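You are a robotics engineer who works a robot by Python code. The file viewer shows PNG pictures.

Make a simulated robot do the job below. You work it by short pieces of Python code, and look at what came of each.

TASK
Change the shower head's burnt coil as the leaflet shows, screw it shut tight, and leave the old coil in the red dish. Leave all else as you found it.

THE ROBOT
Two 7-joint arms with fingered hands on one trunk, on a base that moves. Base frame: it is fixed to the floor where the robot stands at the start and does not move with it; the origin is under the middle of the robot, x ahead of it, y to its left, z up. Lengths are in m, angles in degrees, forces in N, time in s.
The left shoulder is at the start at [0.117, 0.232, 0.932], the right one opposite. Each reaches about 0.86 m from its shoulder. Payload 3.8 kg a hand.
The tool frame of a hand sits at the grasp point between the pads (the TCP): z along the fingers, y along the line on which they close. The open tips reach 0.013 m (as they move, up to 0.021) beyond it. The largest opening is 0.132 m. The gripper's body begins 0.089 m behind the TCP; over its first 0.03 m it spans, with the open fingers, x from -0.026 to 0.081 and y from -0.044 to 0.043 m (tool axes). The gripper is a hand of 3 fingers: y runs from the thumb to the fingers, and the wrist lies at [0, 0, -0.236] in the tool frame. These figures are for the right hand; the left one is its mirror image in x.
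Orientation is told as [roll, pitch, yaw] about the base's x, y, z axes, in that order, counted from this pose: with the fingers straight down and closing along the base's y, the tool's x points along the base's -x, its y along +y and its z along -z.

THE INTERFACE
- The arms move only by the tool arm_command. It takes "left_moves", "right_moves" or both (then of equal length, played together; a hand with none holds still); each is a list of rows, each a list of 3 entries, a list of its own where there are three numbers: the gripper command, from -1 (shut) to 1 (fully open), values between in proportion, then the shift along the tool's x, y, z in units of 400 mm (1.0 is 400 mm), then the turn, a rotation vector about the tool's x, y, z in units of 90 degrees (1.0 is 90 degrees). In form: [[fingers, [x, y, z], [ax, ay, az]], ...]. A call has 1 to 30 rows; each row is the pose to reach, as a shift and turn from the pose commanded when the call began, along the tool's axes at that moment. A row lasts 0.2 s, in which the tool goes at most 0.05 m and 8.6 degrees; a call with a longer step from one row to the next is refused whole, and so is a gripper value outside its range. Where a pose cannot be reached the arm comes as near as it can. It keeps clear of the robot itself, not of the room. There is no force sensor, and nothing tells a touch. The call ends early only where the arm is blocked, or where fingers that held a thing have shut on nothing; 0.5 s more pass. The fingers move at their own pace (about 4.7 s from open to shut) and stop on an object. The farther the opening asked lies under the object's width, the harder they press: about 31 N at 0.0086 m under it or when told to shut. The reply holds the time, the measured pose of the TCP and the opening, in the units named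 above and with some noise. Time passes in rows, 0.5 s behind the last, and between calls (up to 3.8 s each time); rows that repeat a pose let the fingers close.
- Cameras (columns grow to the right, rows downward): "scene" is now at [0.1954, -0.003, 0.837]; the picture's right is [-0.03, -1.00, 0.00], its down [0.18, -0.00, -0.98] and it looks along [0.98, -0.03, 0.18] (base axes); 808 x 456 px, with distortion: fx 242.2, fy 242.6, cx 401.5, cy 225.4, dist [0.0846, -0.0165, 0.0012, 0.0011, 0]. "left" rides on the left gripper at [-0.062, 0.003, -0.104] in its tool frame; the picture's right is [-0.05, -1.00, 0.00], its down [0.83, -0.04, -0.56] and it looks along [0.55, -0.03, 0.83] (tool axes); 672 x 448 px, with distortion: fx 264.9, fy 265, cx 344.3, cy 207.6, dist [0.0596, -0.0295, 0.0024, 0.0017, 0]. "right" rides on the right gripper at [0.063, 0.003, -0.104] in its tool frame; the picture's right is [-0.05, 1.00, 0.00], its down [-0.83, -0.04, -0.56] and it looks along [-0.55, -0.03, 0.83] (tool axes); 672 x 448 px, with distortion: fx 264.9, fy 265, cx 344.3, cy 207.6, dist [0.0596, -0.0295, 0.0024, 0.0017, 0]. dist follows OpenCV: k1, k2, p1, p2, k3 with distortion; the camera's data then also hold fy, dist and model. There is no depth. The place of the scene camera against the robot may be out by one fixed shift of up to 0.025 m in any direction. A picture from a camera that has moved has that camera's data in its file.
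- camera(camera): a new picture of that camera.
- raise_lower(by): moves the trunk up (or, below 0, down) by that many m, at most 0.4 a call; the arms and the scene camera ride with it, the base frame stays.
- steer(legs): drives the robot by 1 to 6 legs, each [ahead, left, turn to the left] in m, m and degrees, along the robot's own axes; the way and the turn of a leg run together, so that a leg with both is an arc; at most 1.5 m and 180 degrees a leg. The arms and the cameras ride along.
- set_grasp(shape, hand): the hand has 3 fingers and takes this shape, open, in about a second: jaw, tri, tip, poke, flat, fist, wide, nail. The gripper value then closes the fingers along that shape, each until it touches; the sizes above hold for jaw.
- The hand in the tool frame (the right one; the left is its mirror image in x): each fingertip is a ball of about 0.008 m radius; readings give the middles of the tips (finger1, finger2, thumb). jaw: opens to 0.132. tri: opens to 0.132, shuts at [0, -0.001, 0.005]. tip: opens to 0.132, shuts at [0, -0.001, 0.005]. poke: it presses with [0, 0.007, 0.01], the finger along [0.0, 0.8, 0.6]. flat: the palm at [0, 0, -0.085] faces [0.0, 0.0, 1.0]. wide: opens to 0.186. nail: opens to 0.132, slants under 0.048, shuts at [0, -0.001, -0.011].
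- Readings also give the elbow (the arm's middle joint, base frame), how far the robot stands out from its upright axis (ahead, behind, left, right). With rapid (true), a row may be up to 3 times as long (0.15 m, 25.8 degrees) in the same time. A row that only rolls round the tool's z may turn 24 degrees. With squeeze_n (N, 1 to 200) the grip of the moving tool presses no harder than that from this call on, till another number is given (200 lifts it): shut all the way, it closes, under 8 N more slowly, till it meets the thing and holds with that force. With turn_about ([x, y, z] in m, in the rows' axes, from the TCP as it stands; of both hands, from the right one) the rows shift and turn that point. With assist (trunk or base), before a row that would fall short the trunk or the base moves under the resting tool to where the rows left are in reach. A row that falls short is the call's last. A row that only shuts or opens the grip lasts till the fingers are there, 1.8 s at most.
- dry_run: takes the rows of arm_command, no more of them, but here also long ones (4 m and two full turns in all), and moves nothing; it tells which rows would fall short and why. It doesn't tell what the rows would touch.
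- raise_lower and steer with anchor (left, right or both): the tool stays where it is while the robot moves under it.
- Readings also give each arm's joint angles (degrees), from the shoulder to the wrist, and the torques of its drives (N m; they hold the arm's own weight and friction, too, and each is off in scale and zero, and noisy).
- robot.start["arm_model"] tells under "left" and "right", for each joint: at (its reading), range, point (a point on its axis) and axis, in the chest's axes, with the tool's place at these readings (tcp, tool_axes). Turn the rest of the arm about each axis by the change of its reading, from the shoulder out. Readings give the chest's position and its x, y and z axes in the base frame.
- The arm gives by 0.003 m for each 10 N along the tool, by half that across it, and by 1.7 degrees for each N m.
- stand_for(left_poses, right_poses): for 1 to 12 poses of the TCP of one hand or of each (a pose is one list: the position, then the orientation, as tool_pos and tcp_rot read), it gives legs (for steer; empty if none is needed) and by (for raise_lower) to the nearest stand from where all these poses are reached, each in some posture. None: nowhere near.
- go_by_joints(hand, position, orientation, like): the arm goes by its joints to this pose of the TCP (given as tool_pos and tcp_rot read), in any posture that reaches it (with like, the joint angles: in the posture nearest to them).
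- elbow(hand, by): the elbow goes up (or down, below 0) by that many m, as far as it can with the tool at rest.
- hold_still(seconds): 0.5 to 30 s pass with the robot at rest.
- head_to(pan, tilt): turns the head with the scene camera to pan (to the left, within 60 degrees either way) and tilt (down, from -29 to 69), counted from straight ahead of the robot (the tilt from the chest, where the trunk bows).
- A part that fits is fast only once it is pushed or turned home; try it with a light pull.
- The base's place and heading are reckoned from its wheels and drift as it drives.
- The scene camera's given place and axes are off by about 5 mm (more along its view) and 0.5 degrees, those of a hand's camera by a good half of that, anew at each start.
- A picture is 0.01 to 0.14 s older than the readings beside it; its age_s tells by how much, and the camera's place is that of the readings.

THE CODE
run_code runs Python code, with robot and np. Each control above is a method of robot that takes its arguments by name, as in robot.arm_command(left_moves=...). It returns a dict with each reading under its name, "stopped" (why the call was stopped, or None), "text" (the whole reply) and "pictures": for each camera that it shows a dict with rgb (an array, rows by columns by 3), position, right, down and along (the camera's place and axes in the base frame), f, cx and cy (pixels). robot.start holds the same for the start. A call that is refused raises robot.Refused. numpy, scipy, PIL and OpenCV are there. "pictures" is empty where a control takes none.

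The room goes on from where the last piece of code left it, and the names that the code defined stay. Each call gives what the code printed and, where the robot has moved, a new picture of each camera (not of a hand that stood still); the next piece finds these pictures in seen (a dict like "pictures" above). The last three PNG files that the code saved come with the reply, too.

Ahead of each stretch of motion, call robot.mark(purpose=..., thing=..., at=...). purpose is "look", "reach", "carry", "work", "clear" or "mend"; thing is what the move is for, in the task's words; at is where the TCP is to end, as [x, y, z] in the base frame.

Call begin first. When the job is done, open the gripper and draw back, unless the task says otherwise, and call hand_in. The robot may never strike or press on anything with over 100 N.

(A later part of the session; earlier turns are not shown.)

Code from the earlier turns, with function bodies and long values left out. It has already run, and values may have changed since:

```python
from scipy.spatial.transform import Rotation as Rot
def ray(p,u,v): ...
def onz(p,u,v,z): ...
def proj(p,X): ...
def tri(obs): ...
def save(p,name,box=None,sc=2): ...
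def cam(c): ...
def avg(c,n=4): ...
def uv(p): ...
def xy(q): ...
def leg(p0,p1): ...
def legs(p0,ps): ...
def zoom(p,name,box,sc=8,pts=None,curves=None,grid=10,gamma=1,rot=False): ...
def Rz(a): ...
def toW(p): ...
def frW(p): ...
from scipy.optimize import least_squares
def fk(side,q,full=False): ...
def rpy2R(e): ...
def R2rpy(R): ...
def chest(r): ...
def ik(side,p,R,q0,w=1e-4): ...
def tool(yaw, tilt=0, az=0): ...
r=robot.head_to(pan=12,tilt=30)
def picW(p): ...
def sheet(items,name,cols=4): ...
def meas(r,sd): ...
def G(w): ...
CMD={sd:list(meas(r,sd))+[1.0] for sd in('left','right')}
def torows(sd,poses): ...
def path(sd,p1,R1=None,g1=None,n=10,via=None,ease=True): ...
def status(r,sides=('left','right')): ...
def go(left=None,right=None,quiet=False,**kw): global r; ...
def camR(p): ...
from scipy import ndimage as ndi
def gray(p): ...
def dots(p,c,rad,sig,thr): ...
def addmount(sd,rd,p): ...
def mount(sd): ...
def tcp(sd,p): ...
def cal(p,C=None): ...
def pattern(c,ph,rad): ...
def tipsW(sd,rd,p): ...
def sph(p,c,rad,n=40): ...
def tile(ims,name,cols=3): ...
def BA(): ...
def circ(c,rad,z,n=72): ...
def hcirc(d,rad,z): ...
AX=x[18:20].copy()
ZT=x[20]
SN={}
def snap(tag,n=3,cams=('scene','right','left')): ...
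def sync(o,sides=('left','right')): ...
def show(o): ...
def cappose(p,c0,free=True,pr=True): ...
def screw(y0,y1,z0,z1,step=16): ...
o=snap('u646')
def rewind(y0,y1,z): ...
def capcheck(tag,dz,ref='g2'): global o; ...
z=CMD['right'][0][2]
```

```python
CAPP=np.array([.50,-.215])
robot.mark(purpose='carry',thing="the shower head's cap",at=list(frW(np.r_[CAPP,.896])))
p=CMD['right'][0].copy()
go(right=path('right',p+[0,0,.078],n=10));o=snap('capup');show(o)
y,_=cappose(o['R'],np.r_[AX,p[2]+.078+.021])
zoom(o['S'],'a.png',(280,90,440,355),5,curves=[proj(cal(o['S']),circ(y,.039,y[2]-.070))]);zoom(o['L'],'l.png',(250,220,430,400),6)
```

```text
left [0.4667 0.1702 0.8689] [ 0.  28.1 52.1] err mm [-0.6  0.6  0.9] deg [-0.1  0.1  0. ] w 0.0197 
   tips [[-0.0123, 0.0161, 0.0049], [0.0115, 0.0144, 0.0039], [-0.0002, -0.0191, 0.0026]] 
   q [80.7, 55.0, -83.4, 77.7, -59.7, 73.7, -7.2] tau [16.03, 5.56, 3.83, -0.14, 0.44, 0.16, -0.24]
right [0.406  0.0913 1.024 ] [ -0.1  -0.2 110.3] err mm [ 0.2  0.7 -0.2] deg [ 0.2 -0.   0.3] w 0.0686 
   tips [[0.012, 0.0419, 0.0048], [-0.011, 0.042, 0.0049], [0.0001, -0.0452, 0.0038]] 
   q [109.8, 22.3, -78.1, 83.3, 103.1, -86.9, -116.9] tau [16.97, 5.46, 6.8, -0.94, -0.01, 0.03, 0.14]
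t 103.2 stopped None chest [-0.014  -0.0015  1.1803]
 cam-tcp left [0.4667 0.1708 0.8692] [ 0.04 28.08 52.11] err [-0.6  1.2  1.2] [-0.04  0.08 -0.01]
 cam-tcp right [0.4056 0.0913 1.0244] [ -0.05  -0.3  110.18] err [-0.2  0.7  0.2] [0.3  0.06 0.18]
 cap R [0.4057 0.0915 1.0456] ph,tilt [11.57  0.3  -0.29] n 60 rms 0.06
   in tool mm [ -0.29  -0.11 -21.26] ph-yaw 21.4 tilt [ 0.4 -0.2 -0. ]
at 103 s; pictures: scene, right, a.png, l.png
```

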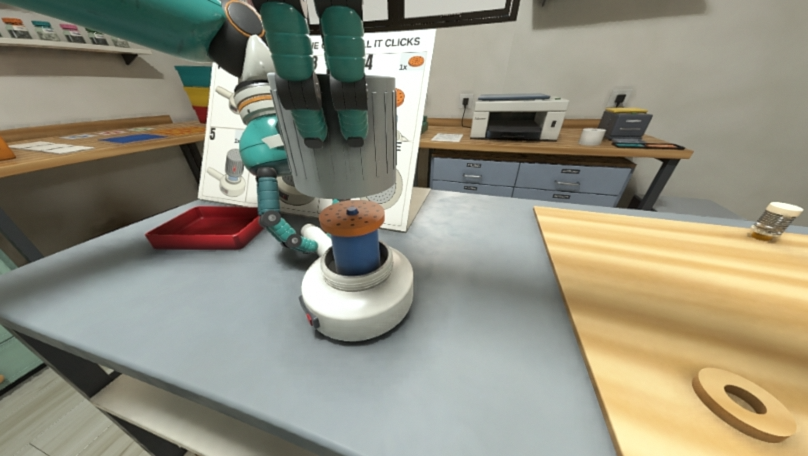

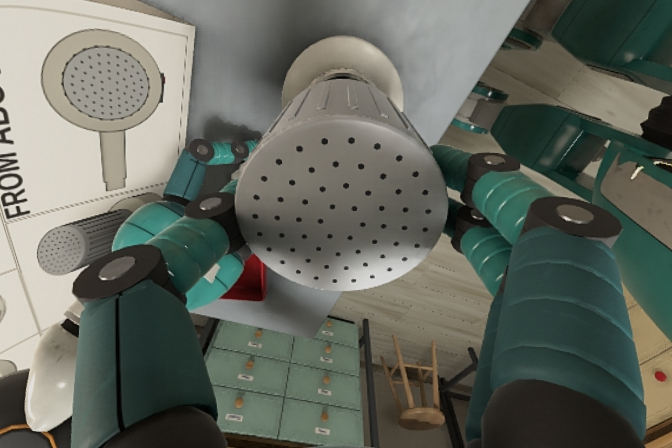

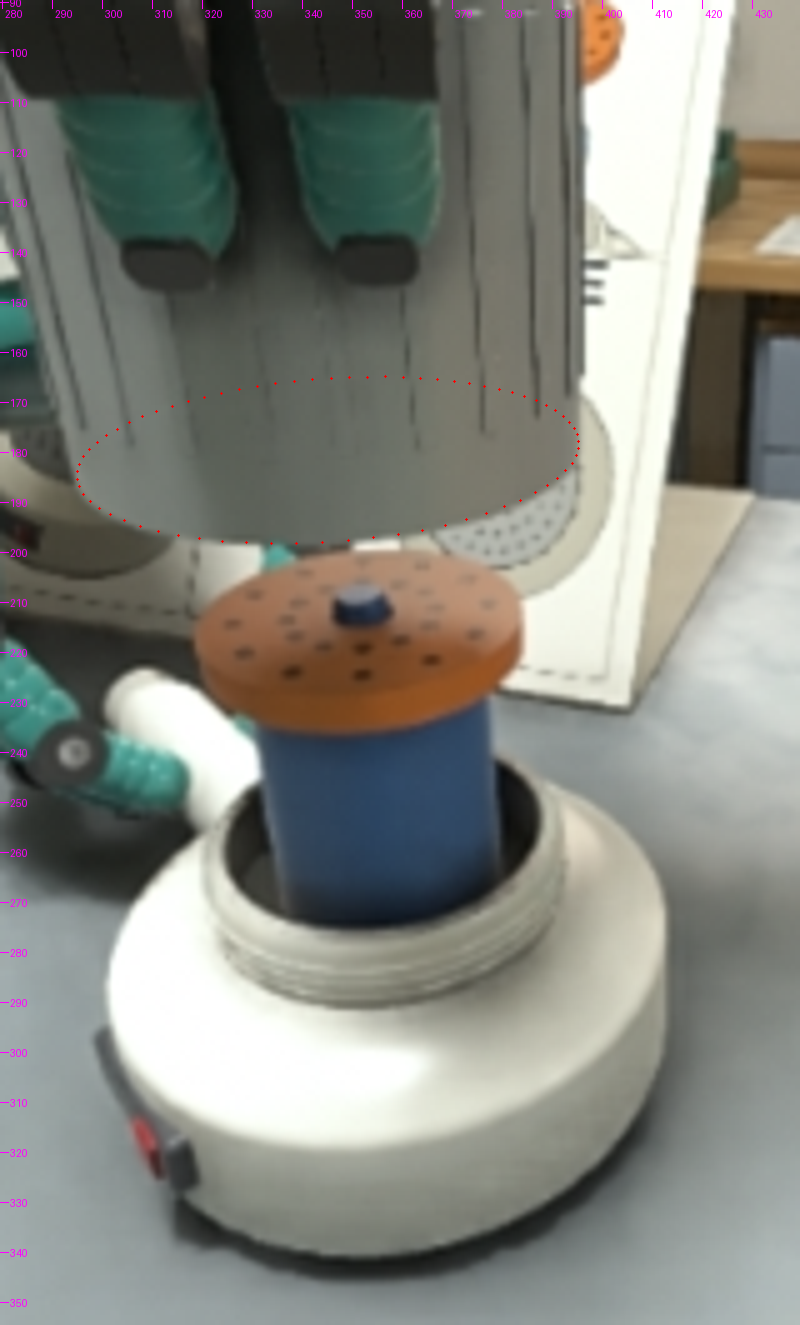

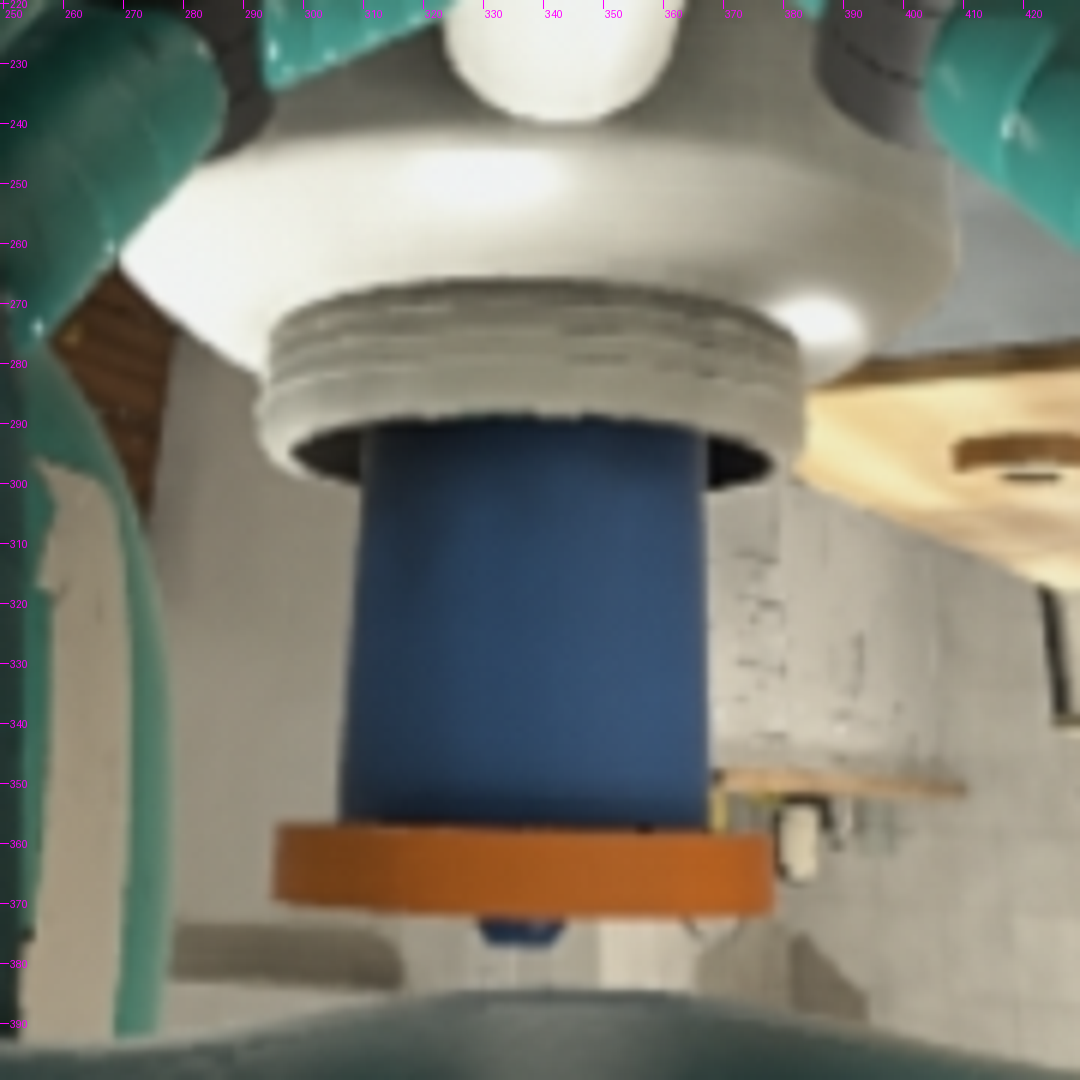

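```python
p=CMD['right'][0].copy()
rows=path('right',np.r_[CAPP,.905],tool(20),n=17,via=[[.42,-.06,1.04],np.r_[CAPP,1.02]])
rows+=[(np.r_[CAPP,z],tool(20),-1) for z in(.900,.897,.895)]
go(right=rows);o=snap('capdown');show(o)
for c in'RS':cappose(o[c],np.r_[CAPP,.917])
```

```text
left [0.4662 0.1703 0.8689] [ 0.  28.  52.1] err mm [-1.1  0.8  0.9] deg [0. 0. 0.] w 0.0197 
   tips [[-0.0123, 0.0161, 0.0049], [0.0115, 0.0144, 0.0039], [-0.0002, -0.0191, 0.0026]] 
   q [80.6, 54.8, -83.4, 77.5, -59.7, 73.7, -7.3] tau [15.5, 4.85, 4.07, -0.57, 0.52, 0.2, -0.33]
right [ 0.5003 -0.2144  0.8971] [ 0.1 -0.2 20.2] err mm [0.3 0.6 2.1] deg [ 0.2 -0.2  0.2] w 0.0687 
   tips [[0.012, 0.0419, 0.0048], [-0.011, 0.042, 0.0049], [0.0001, -0.0452, 0.0038]] 
   q [91.1, 57.9, -90.0, 90.7, 95.9, -72.3, -59.9] tau [12.52, 1.47, 4.56, 0.47, 0.06, 0.78, 0.25]
t 107.5 stopped None chest [-0.0156 -0.0015  1.1809]
 cam-tcp left [0.4653 0.1699 0.8684] [ 0.08 28.01 52.09] err [-1.9  0.3  0.4] [ 0.04  0.06 -0.05]
 cam-tcp right [ 0.501  -0.2135  0.8974] [ 0.15 -0.35 20.28] err [1.  1.5 2.4] [ 0.26 -0.27  0.28]
 cap R [ 0.5014 -0.2135  0.9192] ph,tilt [41.67 -0.22  0.09] n 60 rms 0.07
   in tool mm [ -0.44  -0.06 -21.78] ph-yaw 21.4 tilt [ 0.2  0.2 -0. ]
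 cap S [ 0.5    -0.2145  0.9182] ph,tilt [41.67 -0.13  0.18] n 41 rms 0.18
at 108 s; pictures: scene, right
```

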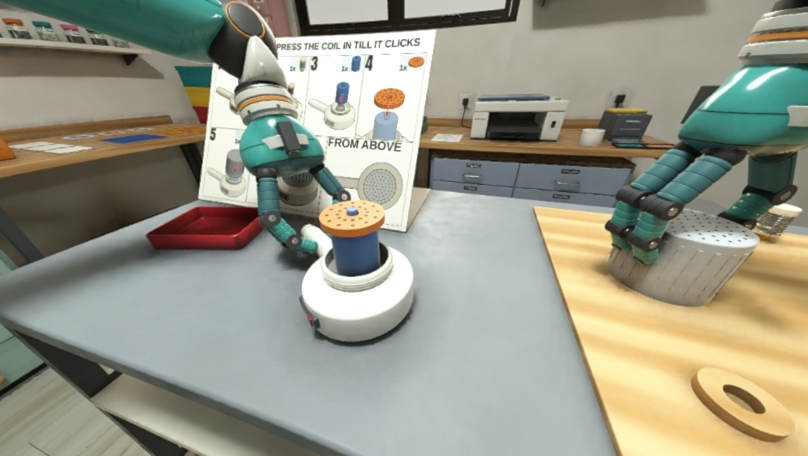

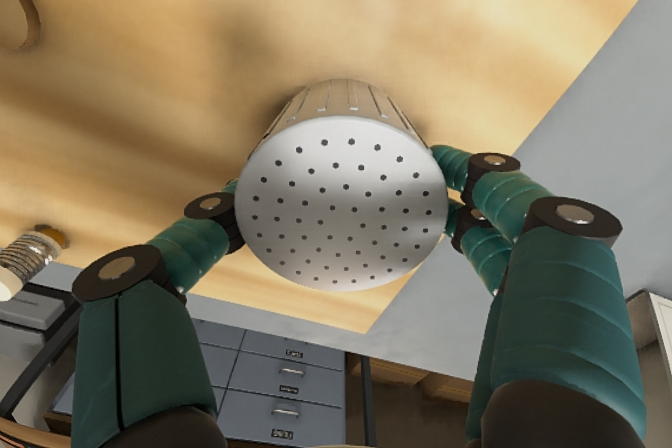

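```python
def rz_of(p,u,v,c,mode):
    # mode 'sil': radius and height where the ray grazes a vertical axis at c; number: height where the ray meets that radius (near side)
    q=cal(p);d=ray(q,u,v);o_=q['position'];h=d[:2]/np.linalg.norm(d[:2]);t=(c[:2]-o_[:2])@h;off=float(h[0]*(c[1]-o_[1])-h[1]*(c[0]-o_[0]))
    if mode!='sil': t-=np.sign(mode)*np.sqrt(max(mode**2-off**2,0))
    return round(off,4),round(float(o_[2]+d[2]/np.linalg.norm(d[:2])*t),4)
Lp=SN['capup']['L'];Sp=SN['capup']['S']
for n,q in dict(dl=(295.2,363),dr=(378.3,365),sl=(307.3,330),sr=(367.3,330),nl=(292.3,287),nr=(383.3,290),pl=(329,373),pr=(343.3,373)).items():print(n,rz_of(Lp,*q,AX,'sil'))
print('disc',rz_of(Lp,337,371.7,AX,.028),rz_of(Lp,337,357,AX,.028),'peg',rz_of(Lp,336,377,AX,.004),'neck',rz_of(Lp,337,288.5,AX,.030),rz_of(Lp,337,266,AX,.034))
for n,q in dict(dl=(318.5,219),dr=(384,216),sl=(332.8,250),sr=(378.7,250),nl=(320,262),nr=(392.5,258),pl=(346.3,211),pr=(357.7,211)).items():print(n,rz_of(Sp,*q,AX,'sil'))
print('disc',rz_of(Sp,351,228,AX,.028),rz_of(Sp,351,236,AX,.028),rz_of(Sp,352,199.5,AX,-.028),'neck',rz_of(Sp,353,274.7,AX,.030))
M=[circ(AX,.028,.9425),circ(AX,.028,.9345),circ(AX,.030,.899),circ(AX,.0345,.899)]
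tile([zoom(o['S'],None,(295,190,425,300),6,curves=[proj(cal(o['S']),m) for m in M]),zoom(o['L'],None,(275,260,405,390),6,curves=[proj(cal(o['L']),m) for m in M])],'a.png',2)
zoom(o['R'],'r.png',(0,205,100,310),10)
```

```text
dl (0.0274, 0.9428)
dr (-0.0281, 0.9428)
sl (0.0212, 0.9232)
sr (-0.0213, 0.9223)
nl (0.035, 0.8951)
nr (-0.034, 0.8954)
pl (0.0047, 0.9481)
pr (-0.0048, 0.948)
disc (-0.0006, 0.9459) (-0.0003, 0.9387) peg (-0.0, 0.95) neck (0.0012, 0.9002) (0.0018, 0.8864)
dl (-0.0285, 0.9443)
dr (0.0274, 0.9402)
sl (-0.0217, 0.9102)
sr (0.0207, 0.9028)
nl (-0.0344, 0.9015)
nr (0.0338, 0.8935)
pl (-0.005, 0.9471)
pr (0.0046, 0.946)
disc (-0.003, 0.9457) (-0.0039, 0.9384) (0.0009, 0.9452) neck (-0.0067, 0.9005)
at 108 s; pictures: a.png, r.png
```

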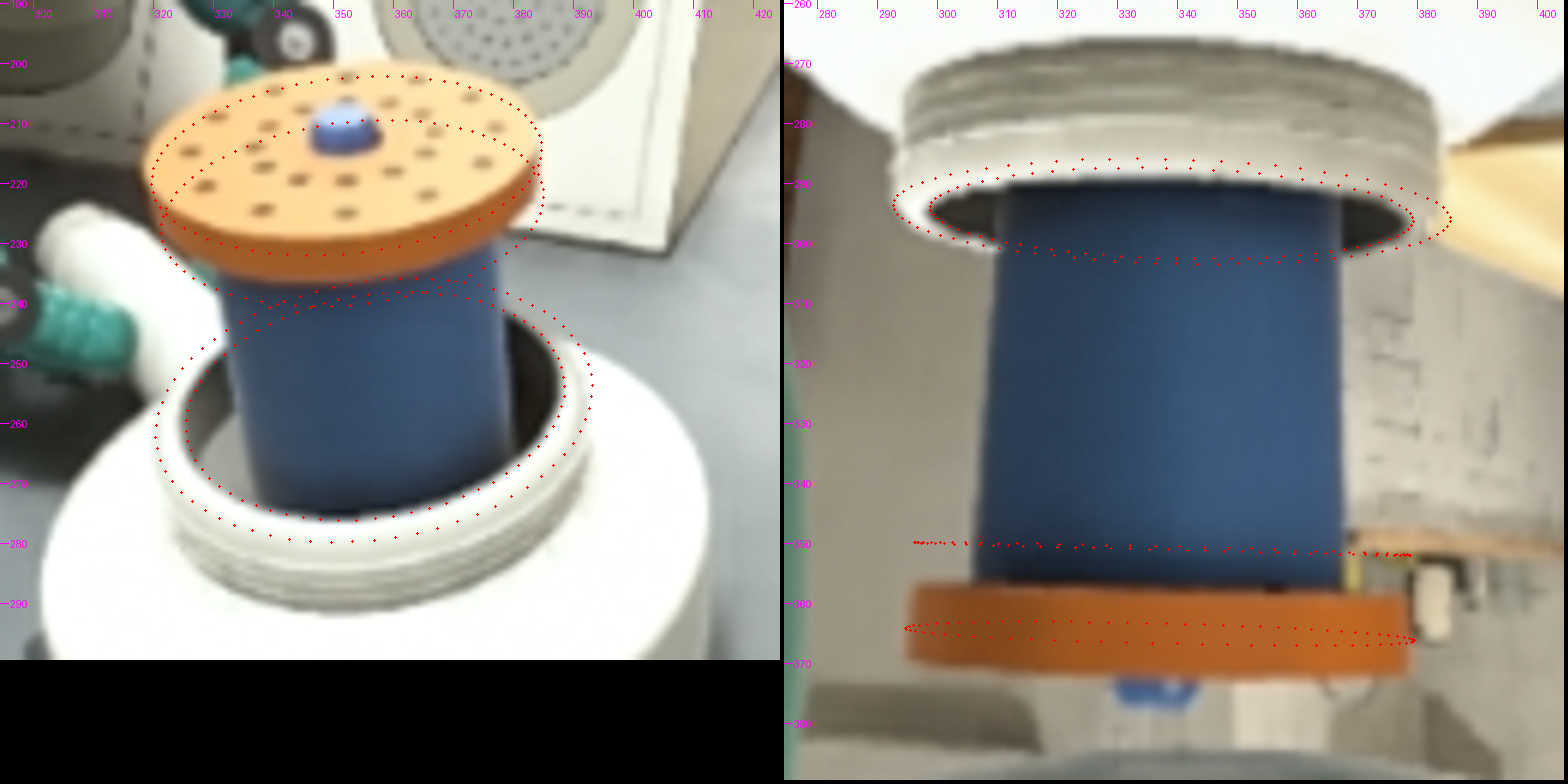

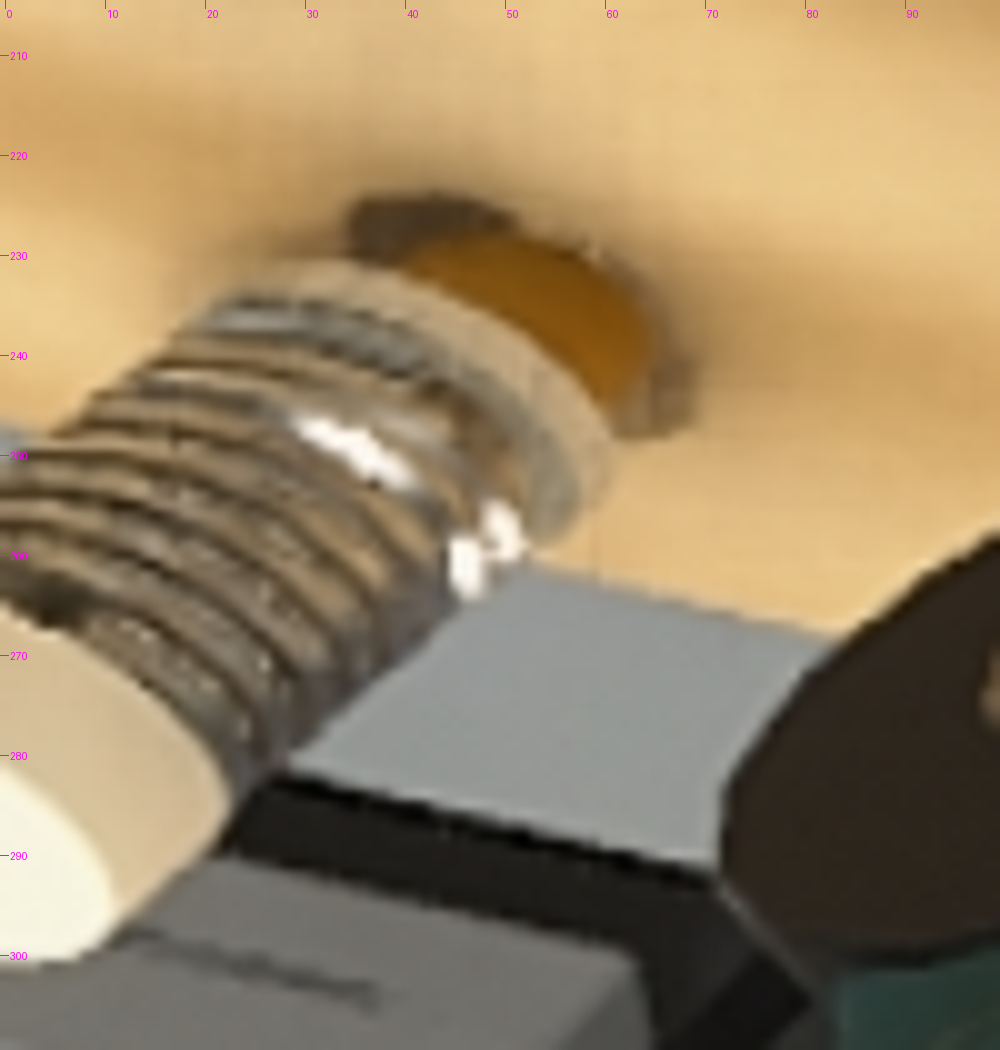

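```python
class Seq:
    def __init__(s_,sd): s_.sd=sd;s_.rows=[];s_.cur=list(CMD[sd])
    def to(s_,p=None,R=None,g=None,n=1,via=None,ease=True):
        keep=CMD[s_.sd];CMD[s_.sd]=s_.cur
        rows=path(s_.sd,s_.cur[0] if p is None else p,R,g,n,via,ease);CMD[s_.sd]=keep
        s_.rows+=rows;s_.cur=list(rows[-1]);return s_
    def by(s_,d,**k): return s_.to(s_.cur[0]+np.array(d),**k)
    def grip(s_,g,n=1):
        for i in range(n): s_.rows.append((s_.cur[0],s_.cur[1],g))
        s_.cur[2]=g;return s_
OFF=np.array([0,.0007,0])
GD=np.r_[AX,.9466]-OFF
robot.mark(purpose='clear',thing="the shower head's cap",at=list(frW(np.r_[CAPP,.94])))
go(right=Seq('right').grip(G(.10)).by([0,0,.04],n=3,ease=False).rows,quiet=True)
oc=snap('capleft',cams=('scene','right'))
for c in'RS':cappose(oc[c],np.r_[CAPP,.918])
robot.mark(purpose='reach',thing="the orange disc",at=list(frW(GD)))
go(right=Seq('right').to(GD,g=G(.078),n=16,via=[np.r_[CAPP,1.02],np.r_[AX+[0,.01],1.06],np.r_[AX,1.0]]).rows)
o=snap('discpre');show(o)
def both(o,name='a.png',bs=(275,170,435,310),bl=(255,255,425,395),M=[]):
    tile([zoom(o['S'],None,bs,4.7,curves=[proj(cal(o['S']),m) for m in M]),zoom(o['L'],None,bl,4.7,curves=[proj(cal(o['L']),m) for m in M])],name,2)
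both(o,M=[tipsW('right',r,o['R'])])
```

```text
cap R [ 0.5025 -0.2135  0.9184] ph,tilt [41.63 -0.3   0.11] n 60 rms 0.06
   in tool mm [ 0.68 -1.35 15.68] ph-yaw 21.3 tilt [ 0.2  0.2 -0. ]
 cap S [ 0.4996 -0.214   0.9185] ph,tilt [41.73 -0.02 -0.04] n 48 rms 0.19
left [0.4665 0.1702 0.8689] [ 0.  28.  52.1] err mm [-0.8  0.6  0.9] deg [0. 0. 0.] w 0.0197 
   tips [[-0.0123, 0.0161, 0.0049], [0.0115, 0.0144, 0.0039], [-0.0002, -0.0191, 0.0026]] 
   q [80.6, 54.8, -83.5, 77.5, -59.7, 73.7, -7.3] tau [15.78, 5.43, 4.17, -0.82, 0.34, -0.04, -0.29]
right [0.4065 0.0902 0.9471] [ 0.2 -0.1 20.4] err mm [0.7 0.3 0.5] deg [ 0.2 -0.   0.4] w 0.0775 
   tips [[0.0122, 0.0469, 0.0046], [-0.0119, 0.0471, 0.0041], [-0.0001, -0.048, 0.0039]] 
   q [106.3, 20.3, -86.9, 84.2, 100.4, -77.2, -26.6] tau [16.77, 5.17, 6.88, -0.04, -0.01, 0.07, 0.19]
t 113.7 stopped None chest [-0.0145 -0.0011  1.1824]
 cam-tcp left [0.4658 0.1698 0.8685] [ 0.08 28.01 52.05] err [-1.5  0.2  0.5] [ 0.04  0.06 -0.09]
 cam-tcp right [0.4064 0.0908 0.9473] [ 0.26 -0.08 20.4 ] err [0.6 0.9 0.7] [0.27 0.01 0.4 ]
at 114 s; pictures: scene, right, a.png
```

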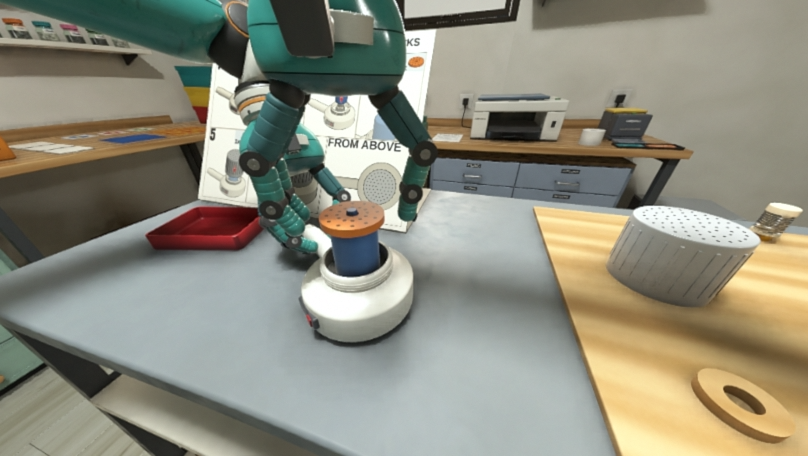

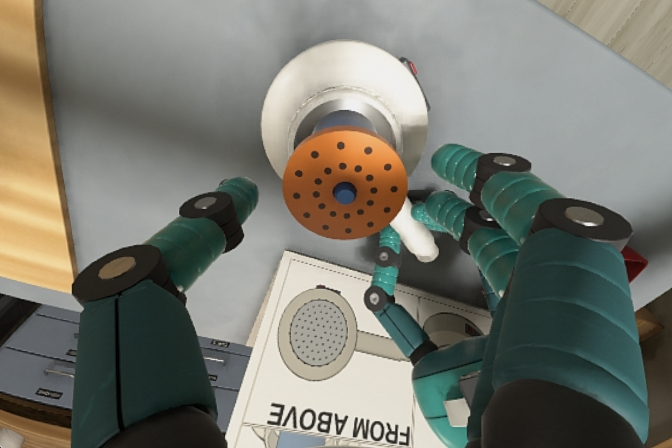

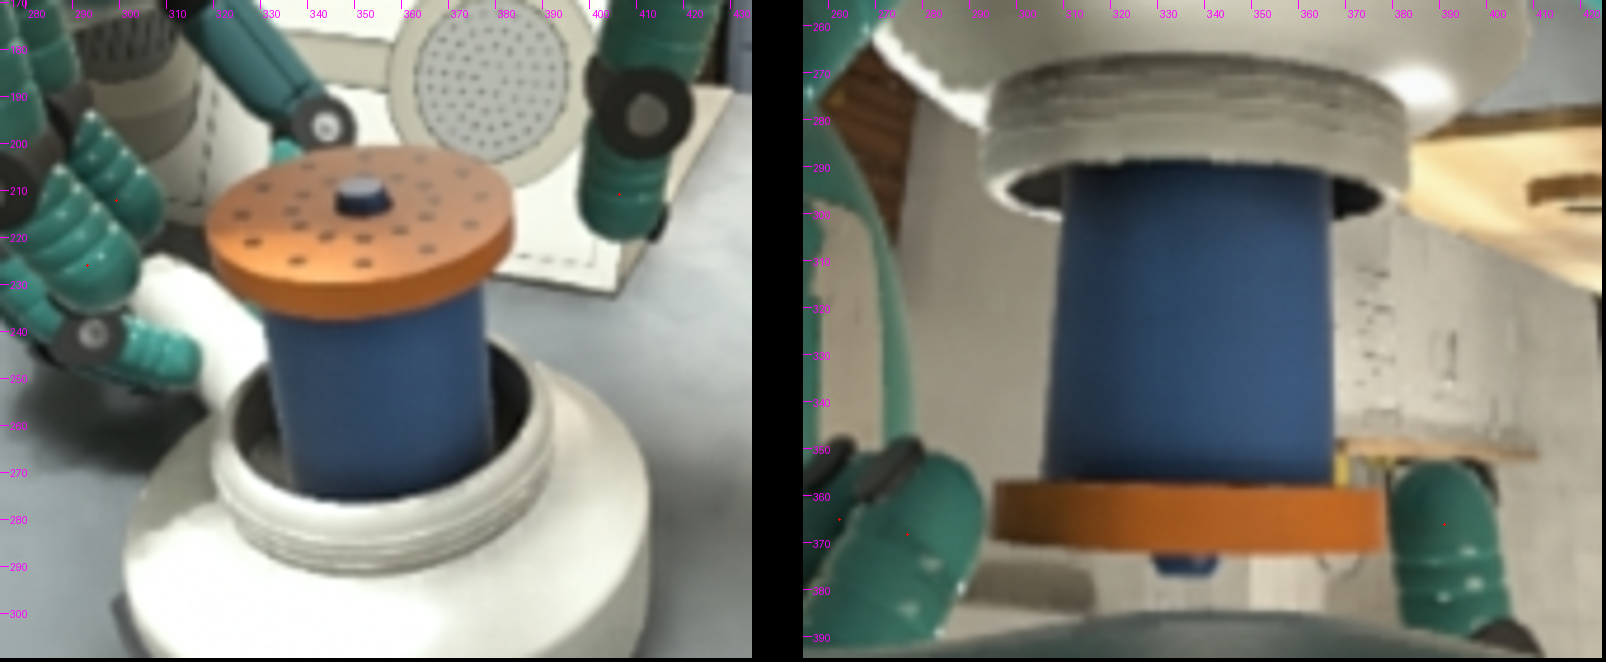

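```python
D=dots(cal(o['R']),np.r_[AX,.9457],.026,2.2,8);X=np.array([onz(cal(o['R']),*q,.9457) for q in D]);
c=X.mean(0);rr_=np.hypot(*(X-c)[:,:2].T);print(c,np.sort(rr_*1e3).round(1))
GD=GD-[0.0003,0,.0008]
go(right=Seq('right').to(GD).grip(-1,2).rows,squeeze_n=10)
o=snap('discgrip');show(o);both(o);zoom(o['R'],'r.png',(240,70,460,260),6,pts=D)
```

```text
[0.4081 0.0866 0.9457] [ 1.2  4.8  7.3  8.1  8.9 10.  10.7 11.8 13.7 14.6 16.2 16.3 16.9 16.9
 17.5 18.  18.3 18.7 19.1 20.1 21.1 21.1 21.2 21.2 21.4 21.6 21.6 22.1
 22.9 23.1 24.8 25.6 26.8 27.2 27.6]
left [0.4665 0.1701 0.8689] [ 0.  28.1 52.1] err mm [-0.7  0.5  0.9] deg [-0.1  0.1  0. ] w 0.0197 
   tips [[-0.0123, 0.0161, 0.0049], [0.0115, 0.0144, 0.0039], [-0.0002, -0.0191, 0.0026]] 
   q [80.6, 54.8, -83.5, 77.5, -59.6, 73.7, -7.3] tau [15.75, 5.43, 4.1, -0.55, 0.36, 0.02, -0.27]
right [0.4055 0.0924 0.947 ] [ 0.1 -0.1 20.4] err mm [0.  2.5 1.2] deg [ 0.1 -0.1  0.4] w 0.0476 
   tips [[0.0122, 0.0309, 0.0045], [-0.011, 0.0319, 0.0048], [-0.0003, -0.0321, 0.0049]] 
   q [106.3, 20.2, -87.0, 84.3, 100.3, -77.1, -26.4] tau [16.67, 4.9, 6.89, -0.3, -0.02, 0.07, 0.21]
t 115.9 stopped None chest [-0.0145 -0.0011  1.1824]
 cam-tcp left [0.4658 0.1698 0.8685] [ 0.09 28.02 52.06] err [-1.4  0.2  0.5] [ 0.03  0.08 -0.08]
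 cam-tcp right [0.4057 0.0905 0.9465] [ 0.3  -0.13 20.34] err [0.1 0.5 0.7] [ 0.33 -0.02  0.34]
at 116 s; pictures: scene, right, a.png, r.png
```

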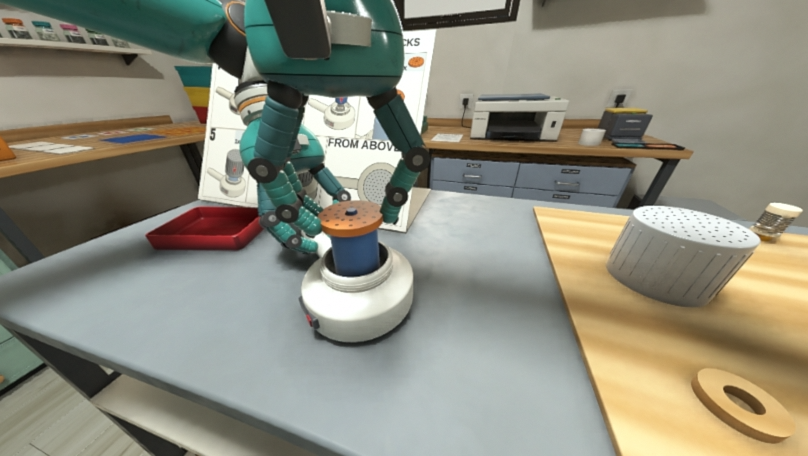

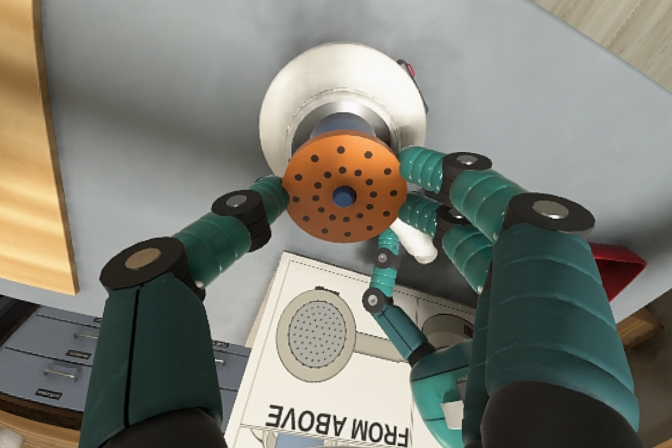

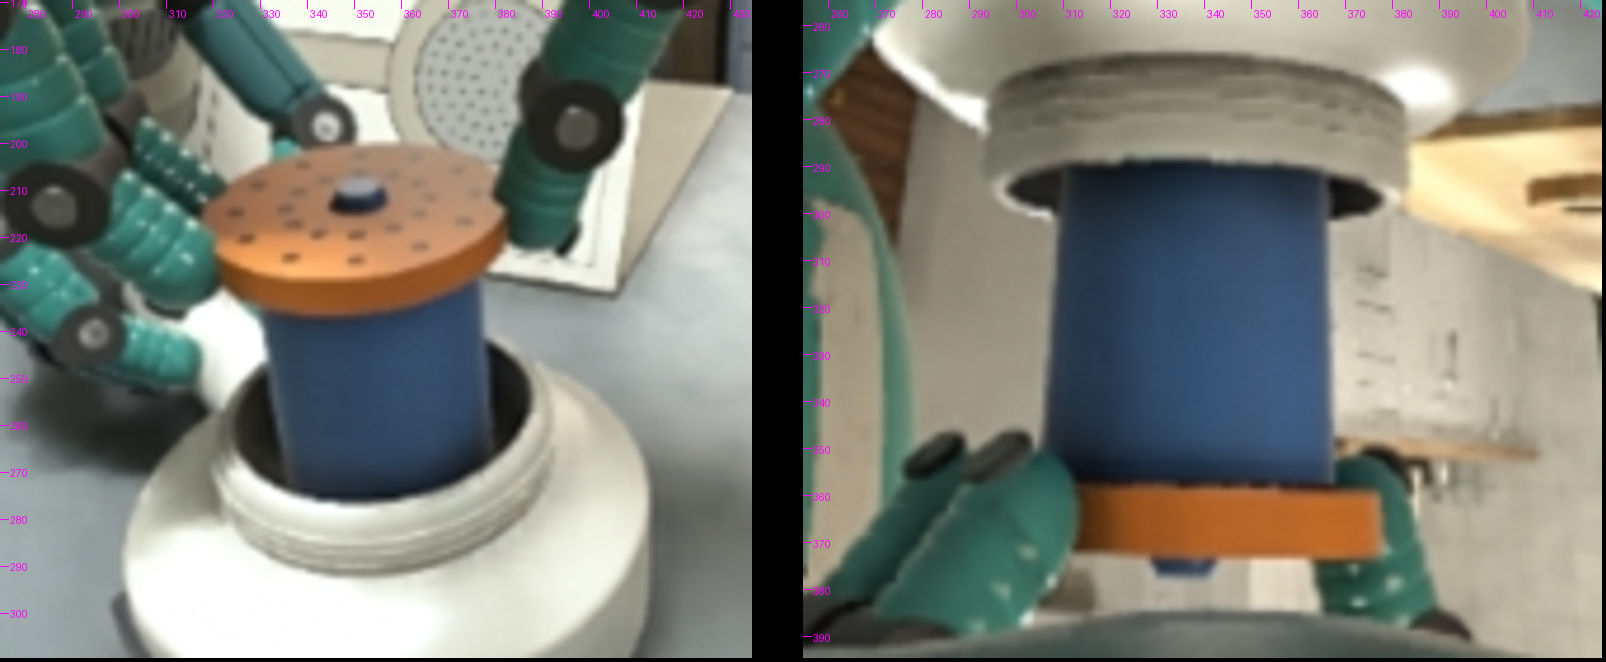

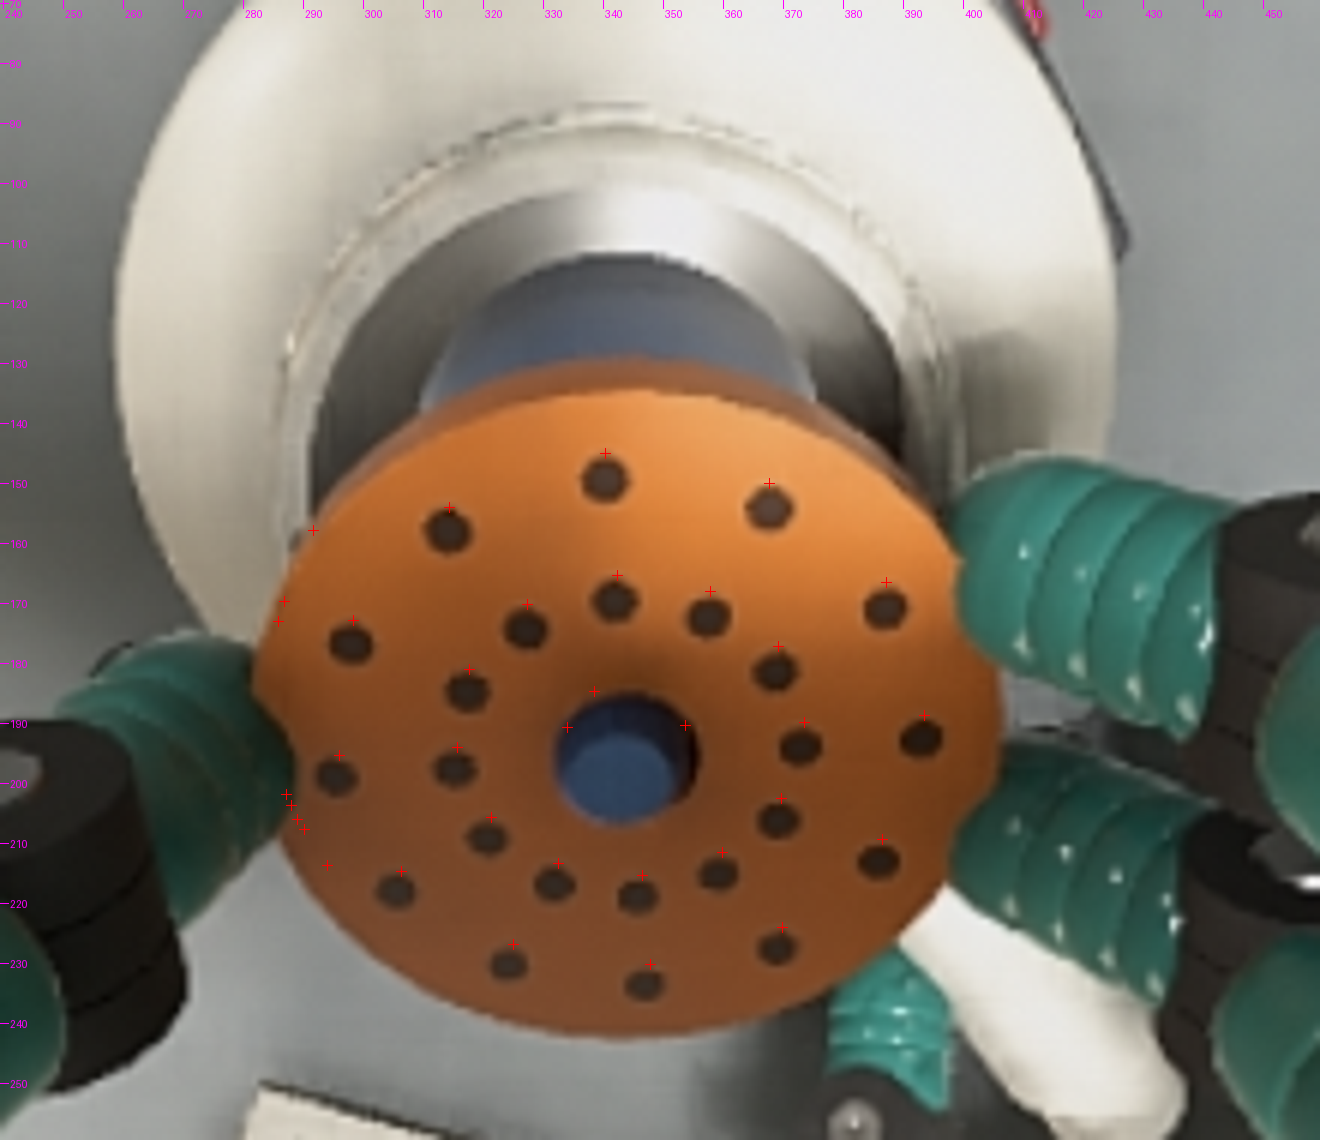

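```python
def ddots(p):
    im=p['rgb'].astype(float);org=(im[...,0]-im[...,2]>30)&(im[...,0]>1.45*im[...,1])&(im[...,1]>1.15*im[...,2])
    lab,n=ndi.label(org);sub=lab[80:300,220:470];k=np.bincount(sub[sub>0]).argmax();m=ndi.binary_erosion(ndi.binary_fill_holes(lab==k),iterations=3)
    sig=np.sqrt(m.sum()/np.pi)/22
    l=ndi.gaussian_laplace(np.log(im[...,0]+5),sig)*sig**2
    ys,xs=np.nonzero((l==ndi.maximum_filter(l,5))&(l>.25)&m)
    return np.array([(x+.5*(l[y,x-1]-l[y,x+1])/(l[y,x-1]-2*l[y,x]+l[y,x+1]),y+.5*(l[y-1,x]-l[y+1,x])/(l[y-1,x]-2*l[y,x]+l[y+1,x])) for y,x in zip(ys,xs)]),np.array(ndi.center_of_mass(m))[::-1]
D,cm=ddots(SN['discpre']['R']);q=cal(SN['discpre']['R']);X=np.array([onz(q,*d,.9457) for d in D]);c=onz(q,*cm,.9457)
k=np.hypot(*(X-c)[:,:2].T)>.009;c=X[k].mean(0);rr_=np.sort(np.hypot(*(X[k]-c)[:,:2].T));print(c,(rr_*1e3).round(1))
DR=(np.median(rr_[:10]),np.median(rr_[-10:]))
DP=np.array([[R_*np.cos(a),R_*np.sin(a),0] for R_ in DR for a in np.arange(12)*np.pi/6])
def discpose(p,z):
    q=cal(p);D,cm=ddots(p);c=onz(q,*cm,z);best=None
    mod=lambda y:proj(q,DP@(Rot.from_rotvec(np.radians([y[4],y[5],0])).as_matrix()@Rz(y[3])).T+y[:3])
    for ph in range(0,30,6):
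        y=np.r_[c,ph,0,0]
        for th in(9,4,2,1.2):
            dd=np.linalg.norm(mod(y)[:,None]-D[None],axis=2);j=dd.argmin(1);ok=dd.min(1)<th
            if ok.sum()<6:break
            y=least_squares(lambda y:(mod(y)[ok]-D[j[ok]]).ravel(),y,x_scale=[.001]*3+[1]*3,loss='soft_l1').x
        if best is None or ok.sum()>best[0]:best=(ok.sum(),y,np.std(mod(y)[ok]-D[j[ok]]))
    y=best[1];t,R=tcp('right',p)
    print(' disc',y[:3],y[3:].round(1),'n',best[0],'rms',round(best[2],2),'in tool mm',(R.T@(y[:3]-t)*1e3).round(2),'tilt',(R.T@np.r_[y[4:],0]).round(1));return y,R.T@(y[:3]-t)
discpose(SN['discpre']['R'],.9457);discpose(o['R'],.9457)
RING=np.array([.3683,-.1877])
robot.mark(purpose='carry',thing="the orange disc",at=list(frW(np.r_[RING,.865])))
go(right=Seq('right').by([0,0,.028],n=6).rows,quiet=True);o=snap('discup');y,dt=discpose(o['R'],.974);both(o)
if abs(dt[2])<.003 and np.hypot(*y[4:])<5:
    go(right=Seq('right').to(np.r_[RING,.882]-OFF,n=14,via=[[.40,.0,.99],np.r_[RING,.97]]).rows);o=snap('discover');show(o);discpose(o['R'],.882)
    zoom(o['S'],'b.png',(620,280,808,456),6,curves=[proj(cal(o['S']),circ(RING,.0215,.8575))])
```

```text
[0.4065 0.0921 0.9457] [12.9 12.9 12.9 12.9 12.9 12.9 12.9 12.9 12.9 13.  13.  13.  21.8 21.8
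 21.8 21.8 21.8 21.8 21.9 21.9 21.9 21.9 21.9 21.9]
 disc [0.4064 0.0921 0.9459] [-8.1 -0.2  0.3] n 24 rms 0.05 in tool mm [-0.42  1.06  1.51] tilt [0.  0.4 0. ]
 disc [0.4071 0.0919 0.946 ] [-8.7 -0.6  0.3] n 24 rms 0.07 in tool mm [-1.81  0.82  0.52] tilt [0.4 0.5 0. ]
 disc [0.4065 0.0924 0.9739] [21.3 -0.5  0.4] n 24 rms 0.07 in tool mm [-1.84  0.75  0.52] tilt [0.3 0.5 0. ]
left [0.4665 0.1701 0.8689] [ 0.  28.1 52.1] err mm [-0.7  0.5  0.9] deg [-0.1  0.1  0. ] w 0.0197 
   tips [[-0.0123, 0.0161, 0.0049], [0.0115, 0.0144, 0.0039], [-0.0002, -0.0191, 0.0026]] 
   q [80.6, 54.8, -83.5, 77.5, -59.6, 73.7, -7.3] tau [16.29, 5.79, 3.91, -0.15, 0.33, 0.03, -0.27]
right [ 0.3688 -0.1881  0.879 ] [ 0.2 -0.1 20.4] err mm [ 0.5  0.3 -3. ] deg [ 0.2 -0.   0.4] w 0.0477 
   tips [[0.0122, 0.0309, 0.0045], [-0.011, 0.0319, 0.0048], [-0.0003, -0.0321, 0.0049]] 
   q [91.7, 65.3, -95.2, 121.9, 86.0, -67.2, -34.8] tau [13.26, 3.45, 5.72, 0.75, -0.1, 0.14, 0.23]
t 120.7 stopped None chest [-0.0144 -0.0013  1.1824]
 cam-tcp left [0.4658 0.1698 0.8685] [ 0.1  28.04 52.07] err [-1.4  0.2  0.5] [ 0.02  0.09 -0.08]
 cam-tcp right [ 0.3681 -0.1874  0.8791] [ 0.24 -0.03 20.39] err [-0.2  1.  -2.9] [0.24 0.06 0.39]
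 disc [ 0.3695 -0.186   0.8786] [-8.6 -0.5  0.5] n 24 rms 0.07 in tool mm [-1.8   0.78  0.48] tilt [0.4 0.6 0. ]
at 121 s; pictures: scene, right, a.png, b.png
```

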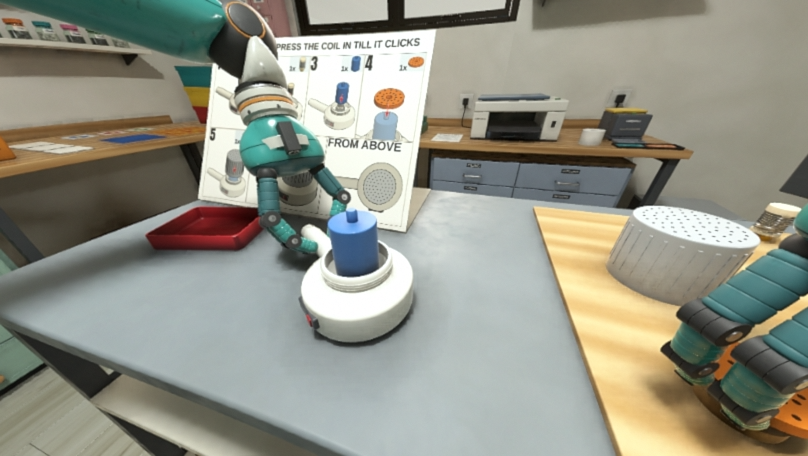

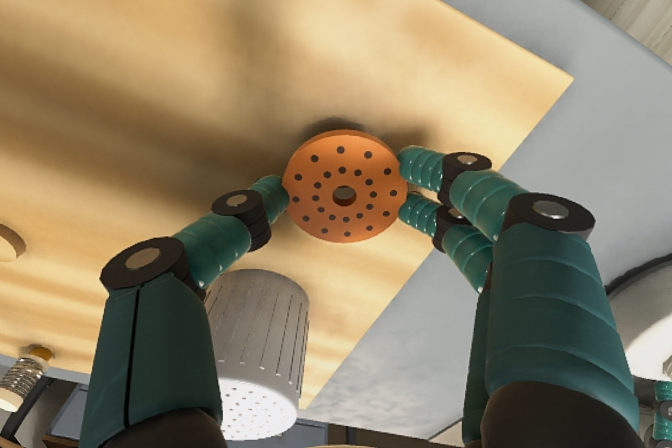

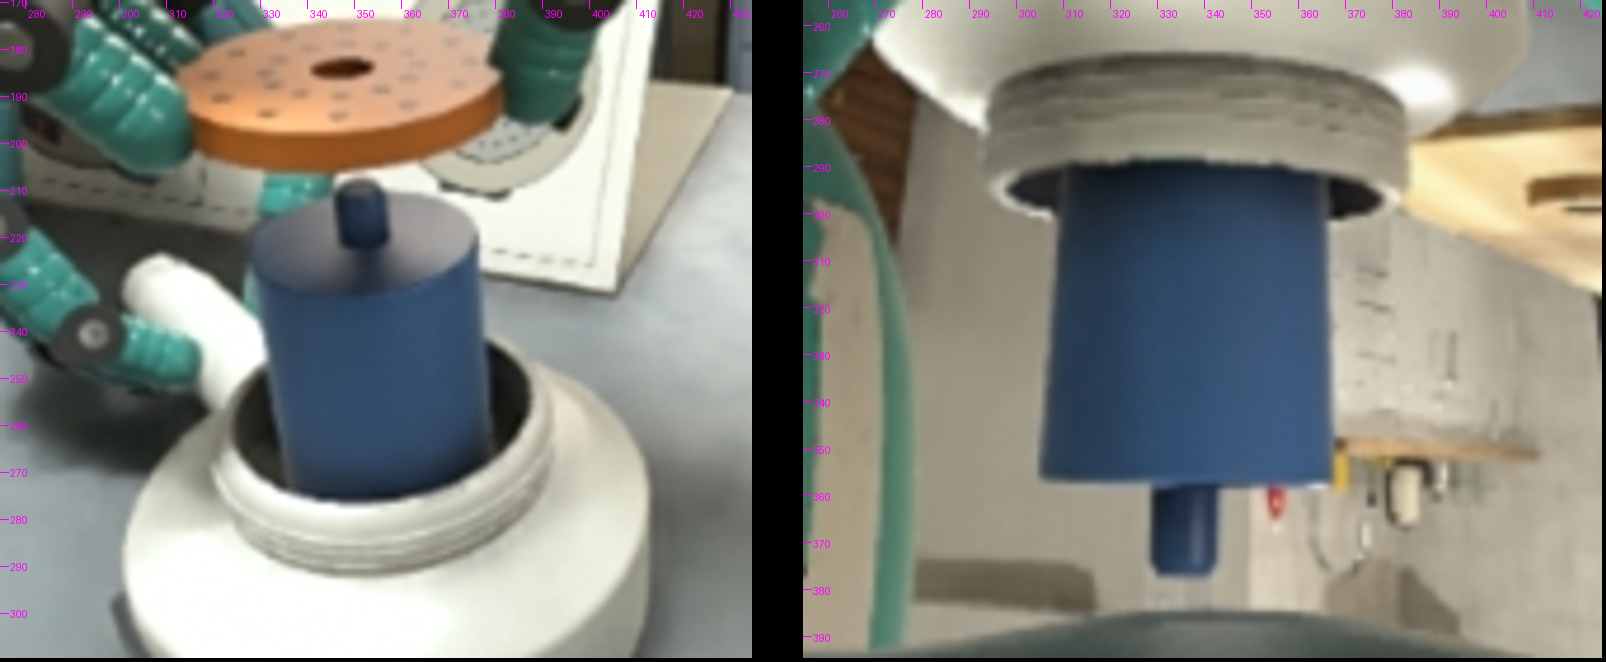

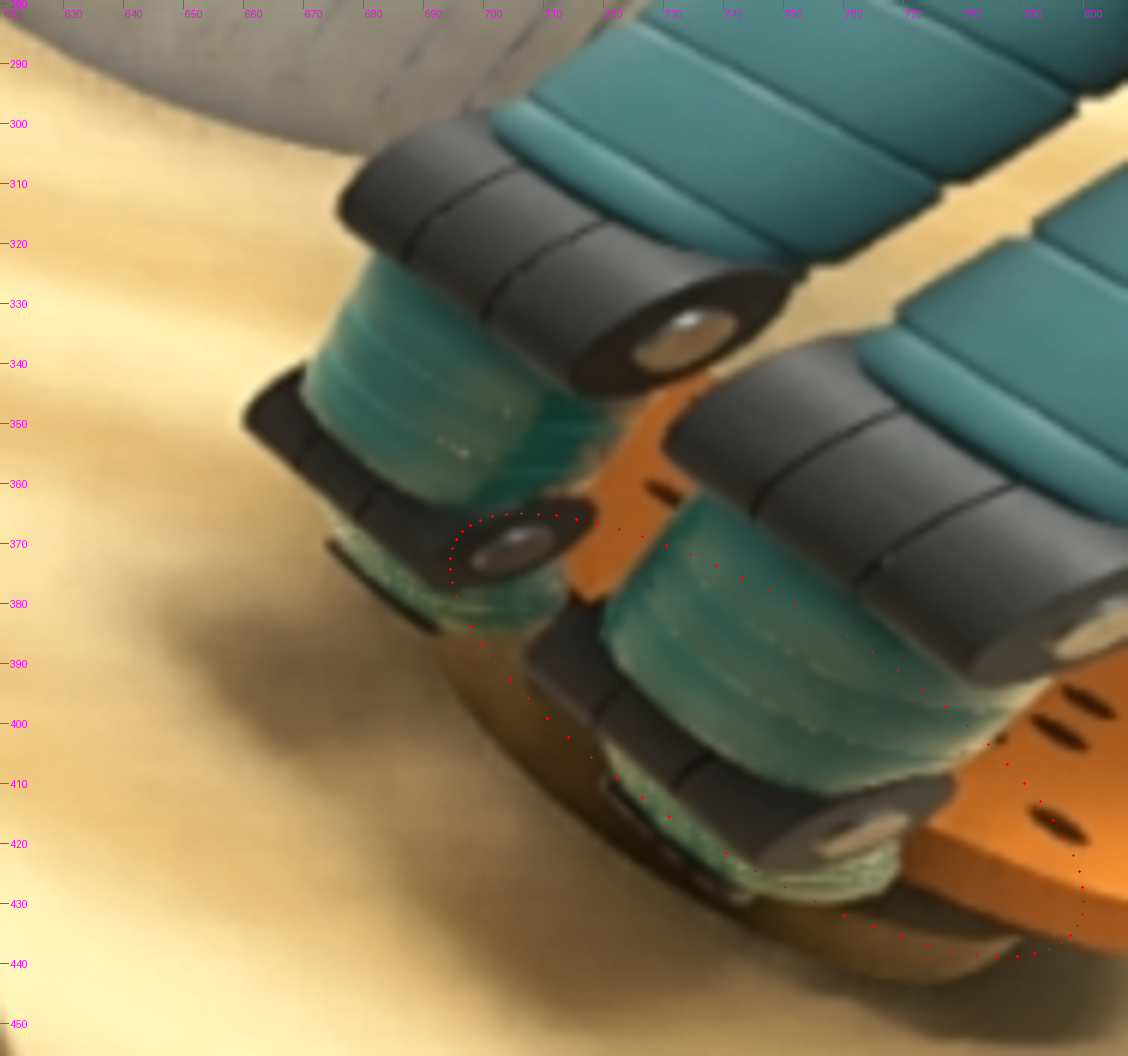

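```python
DISCP=np.r_[RING,.8655]-OFF-[.001,.001,0]
go(right=Seq('right').to(DISCP,n=5).rows);o=snap('discdown');show(o);discpose(o['R'],.865)
zoom(o['S'],'b.png',(620,280,808,456),6);zoom(o['L'],'l.png',(380,265,470,330),12)
```

```text
left [0.4665 0.1702 0.8689] [ 0.  28.1 52.1] err mm [-0.7  0.6  0.9] deg [-0.1  0.1  0. ] w 0.0197 
   tips [[-0.0123, 0.0161, 0.0049], [0.0115, 0.0144, 0.0039], [-0.0002, -0.0191, 0.0026]] 
   q [80.6, 54.8, -83.5, 77.5, -59.6, 73.7, -7.3] tau [15.69, 5.11, 4.32, -0.69, 0.35, 0.02, -0.29]
right [ 0.3679 -0.1874  0.8638] [ 0.4 -0.1 20.2] err mm [ 0.6  2.  -1.7] deg [0.4 0.  0.2] w 0.0477 
   tips [[0.0122, 0.0309, 0.0045], [-0.011, 0.0319, 0.0048], [-0.0003, -0.0321, 0.0049]] 
   q [90.0, 64.4, -95.9, 121.3, 83.8, -66.1, -34.2] tau [13.04, 4.29, 5.53, 1.81, -0.05, 0.12, 0.25]
t 121.9 stopped None chest [-0.0145 -0.0011  1.1824]
 cam-tcp left [0.4659 0.1698 0.8686] [ 0.08 28.03 52.06] err [-1.3  0.2  0.6] [ 0.02  0.07 -0.07]
 cam-tcp right [ 0.3678 -0.1872  0.8654] [ 0.2  -0.19 20.37] err [ 0.5  2.2 -0.1] [ 0.25 -0.11  0.37]
 disc [ 0.3663 -0.187   0.8644] [ -7.4 -20.1  -9.7] n 5 rms 0.78 in tool mm [1.32 0.66 0.99] tilt [22.3 -2.1 -0.1]
at 122 s; pictures: scene, right, b.png, l.png
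```

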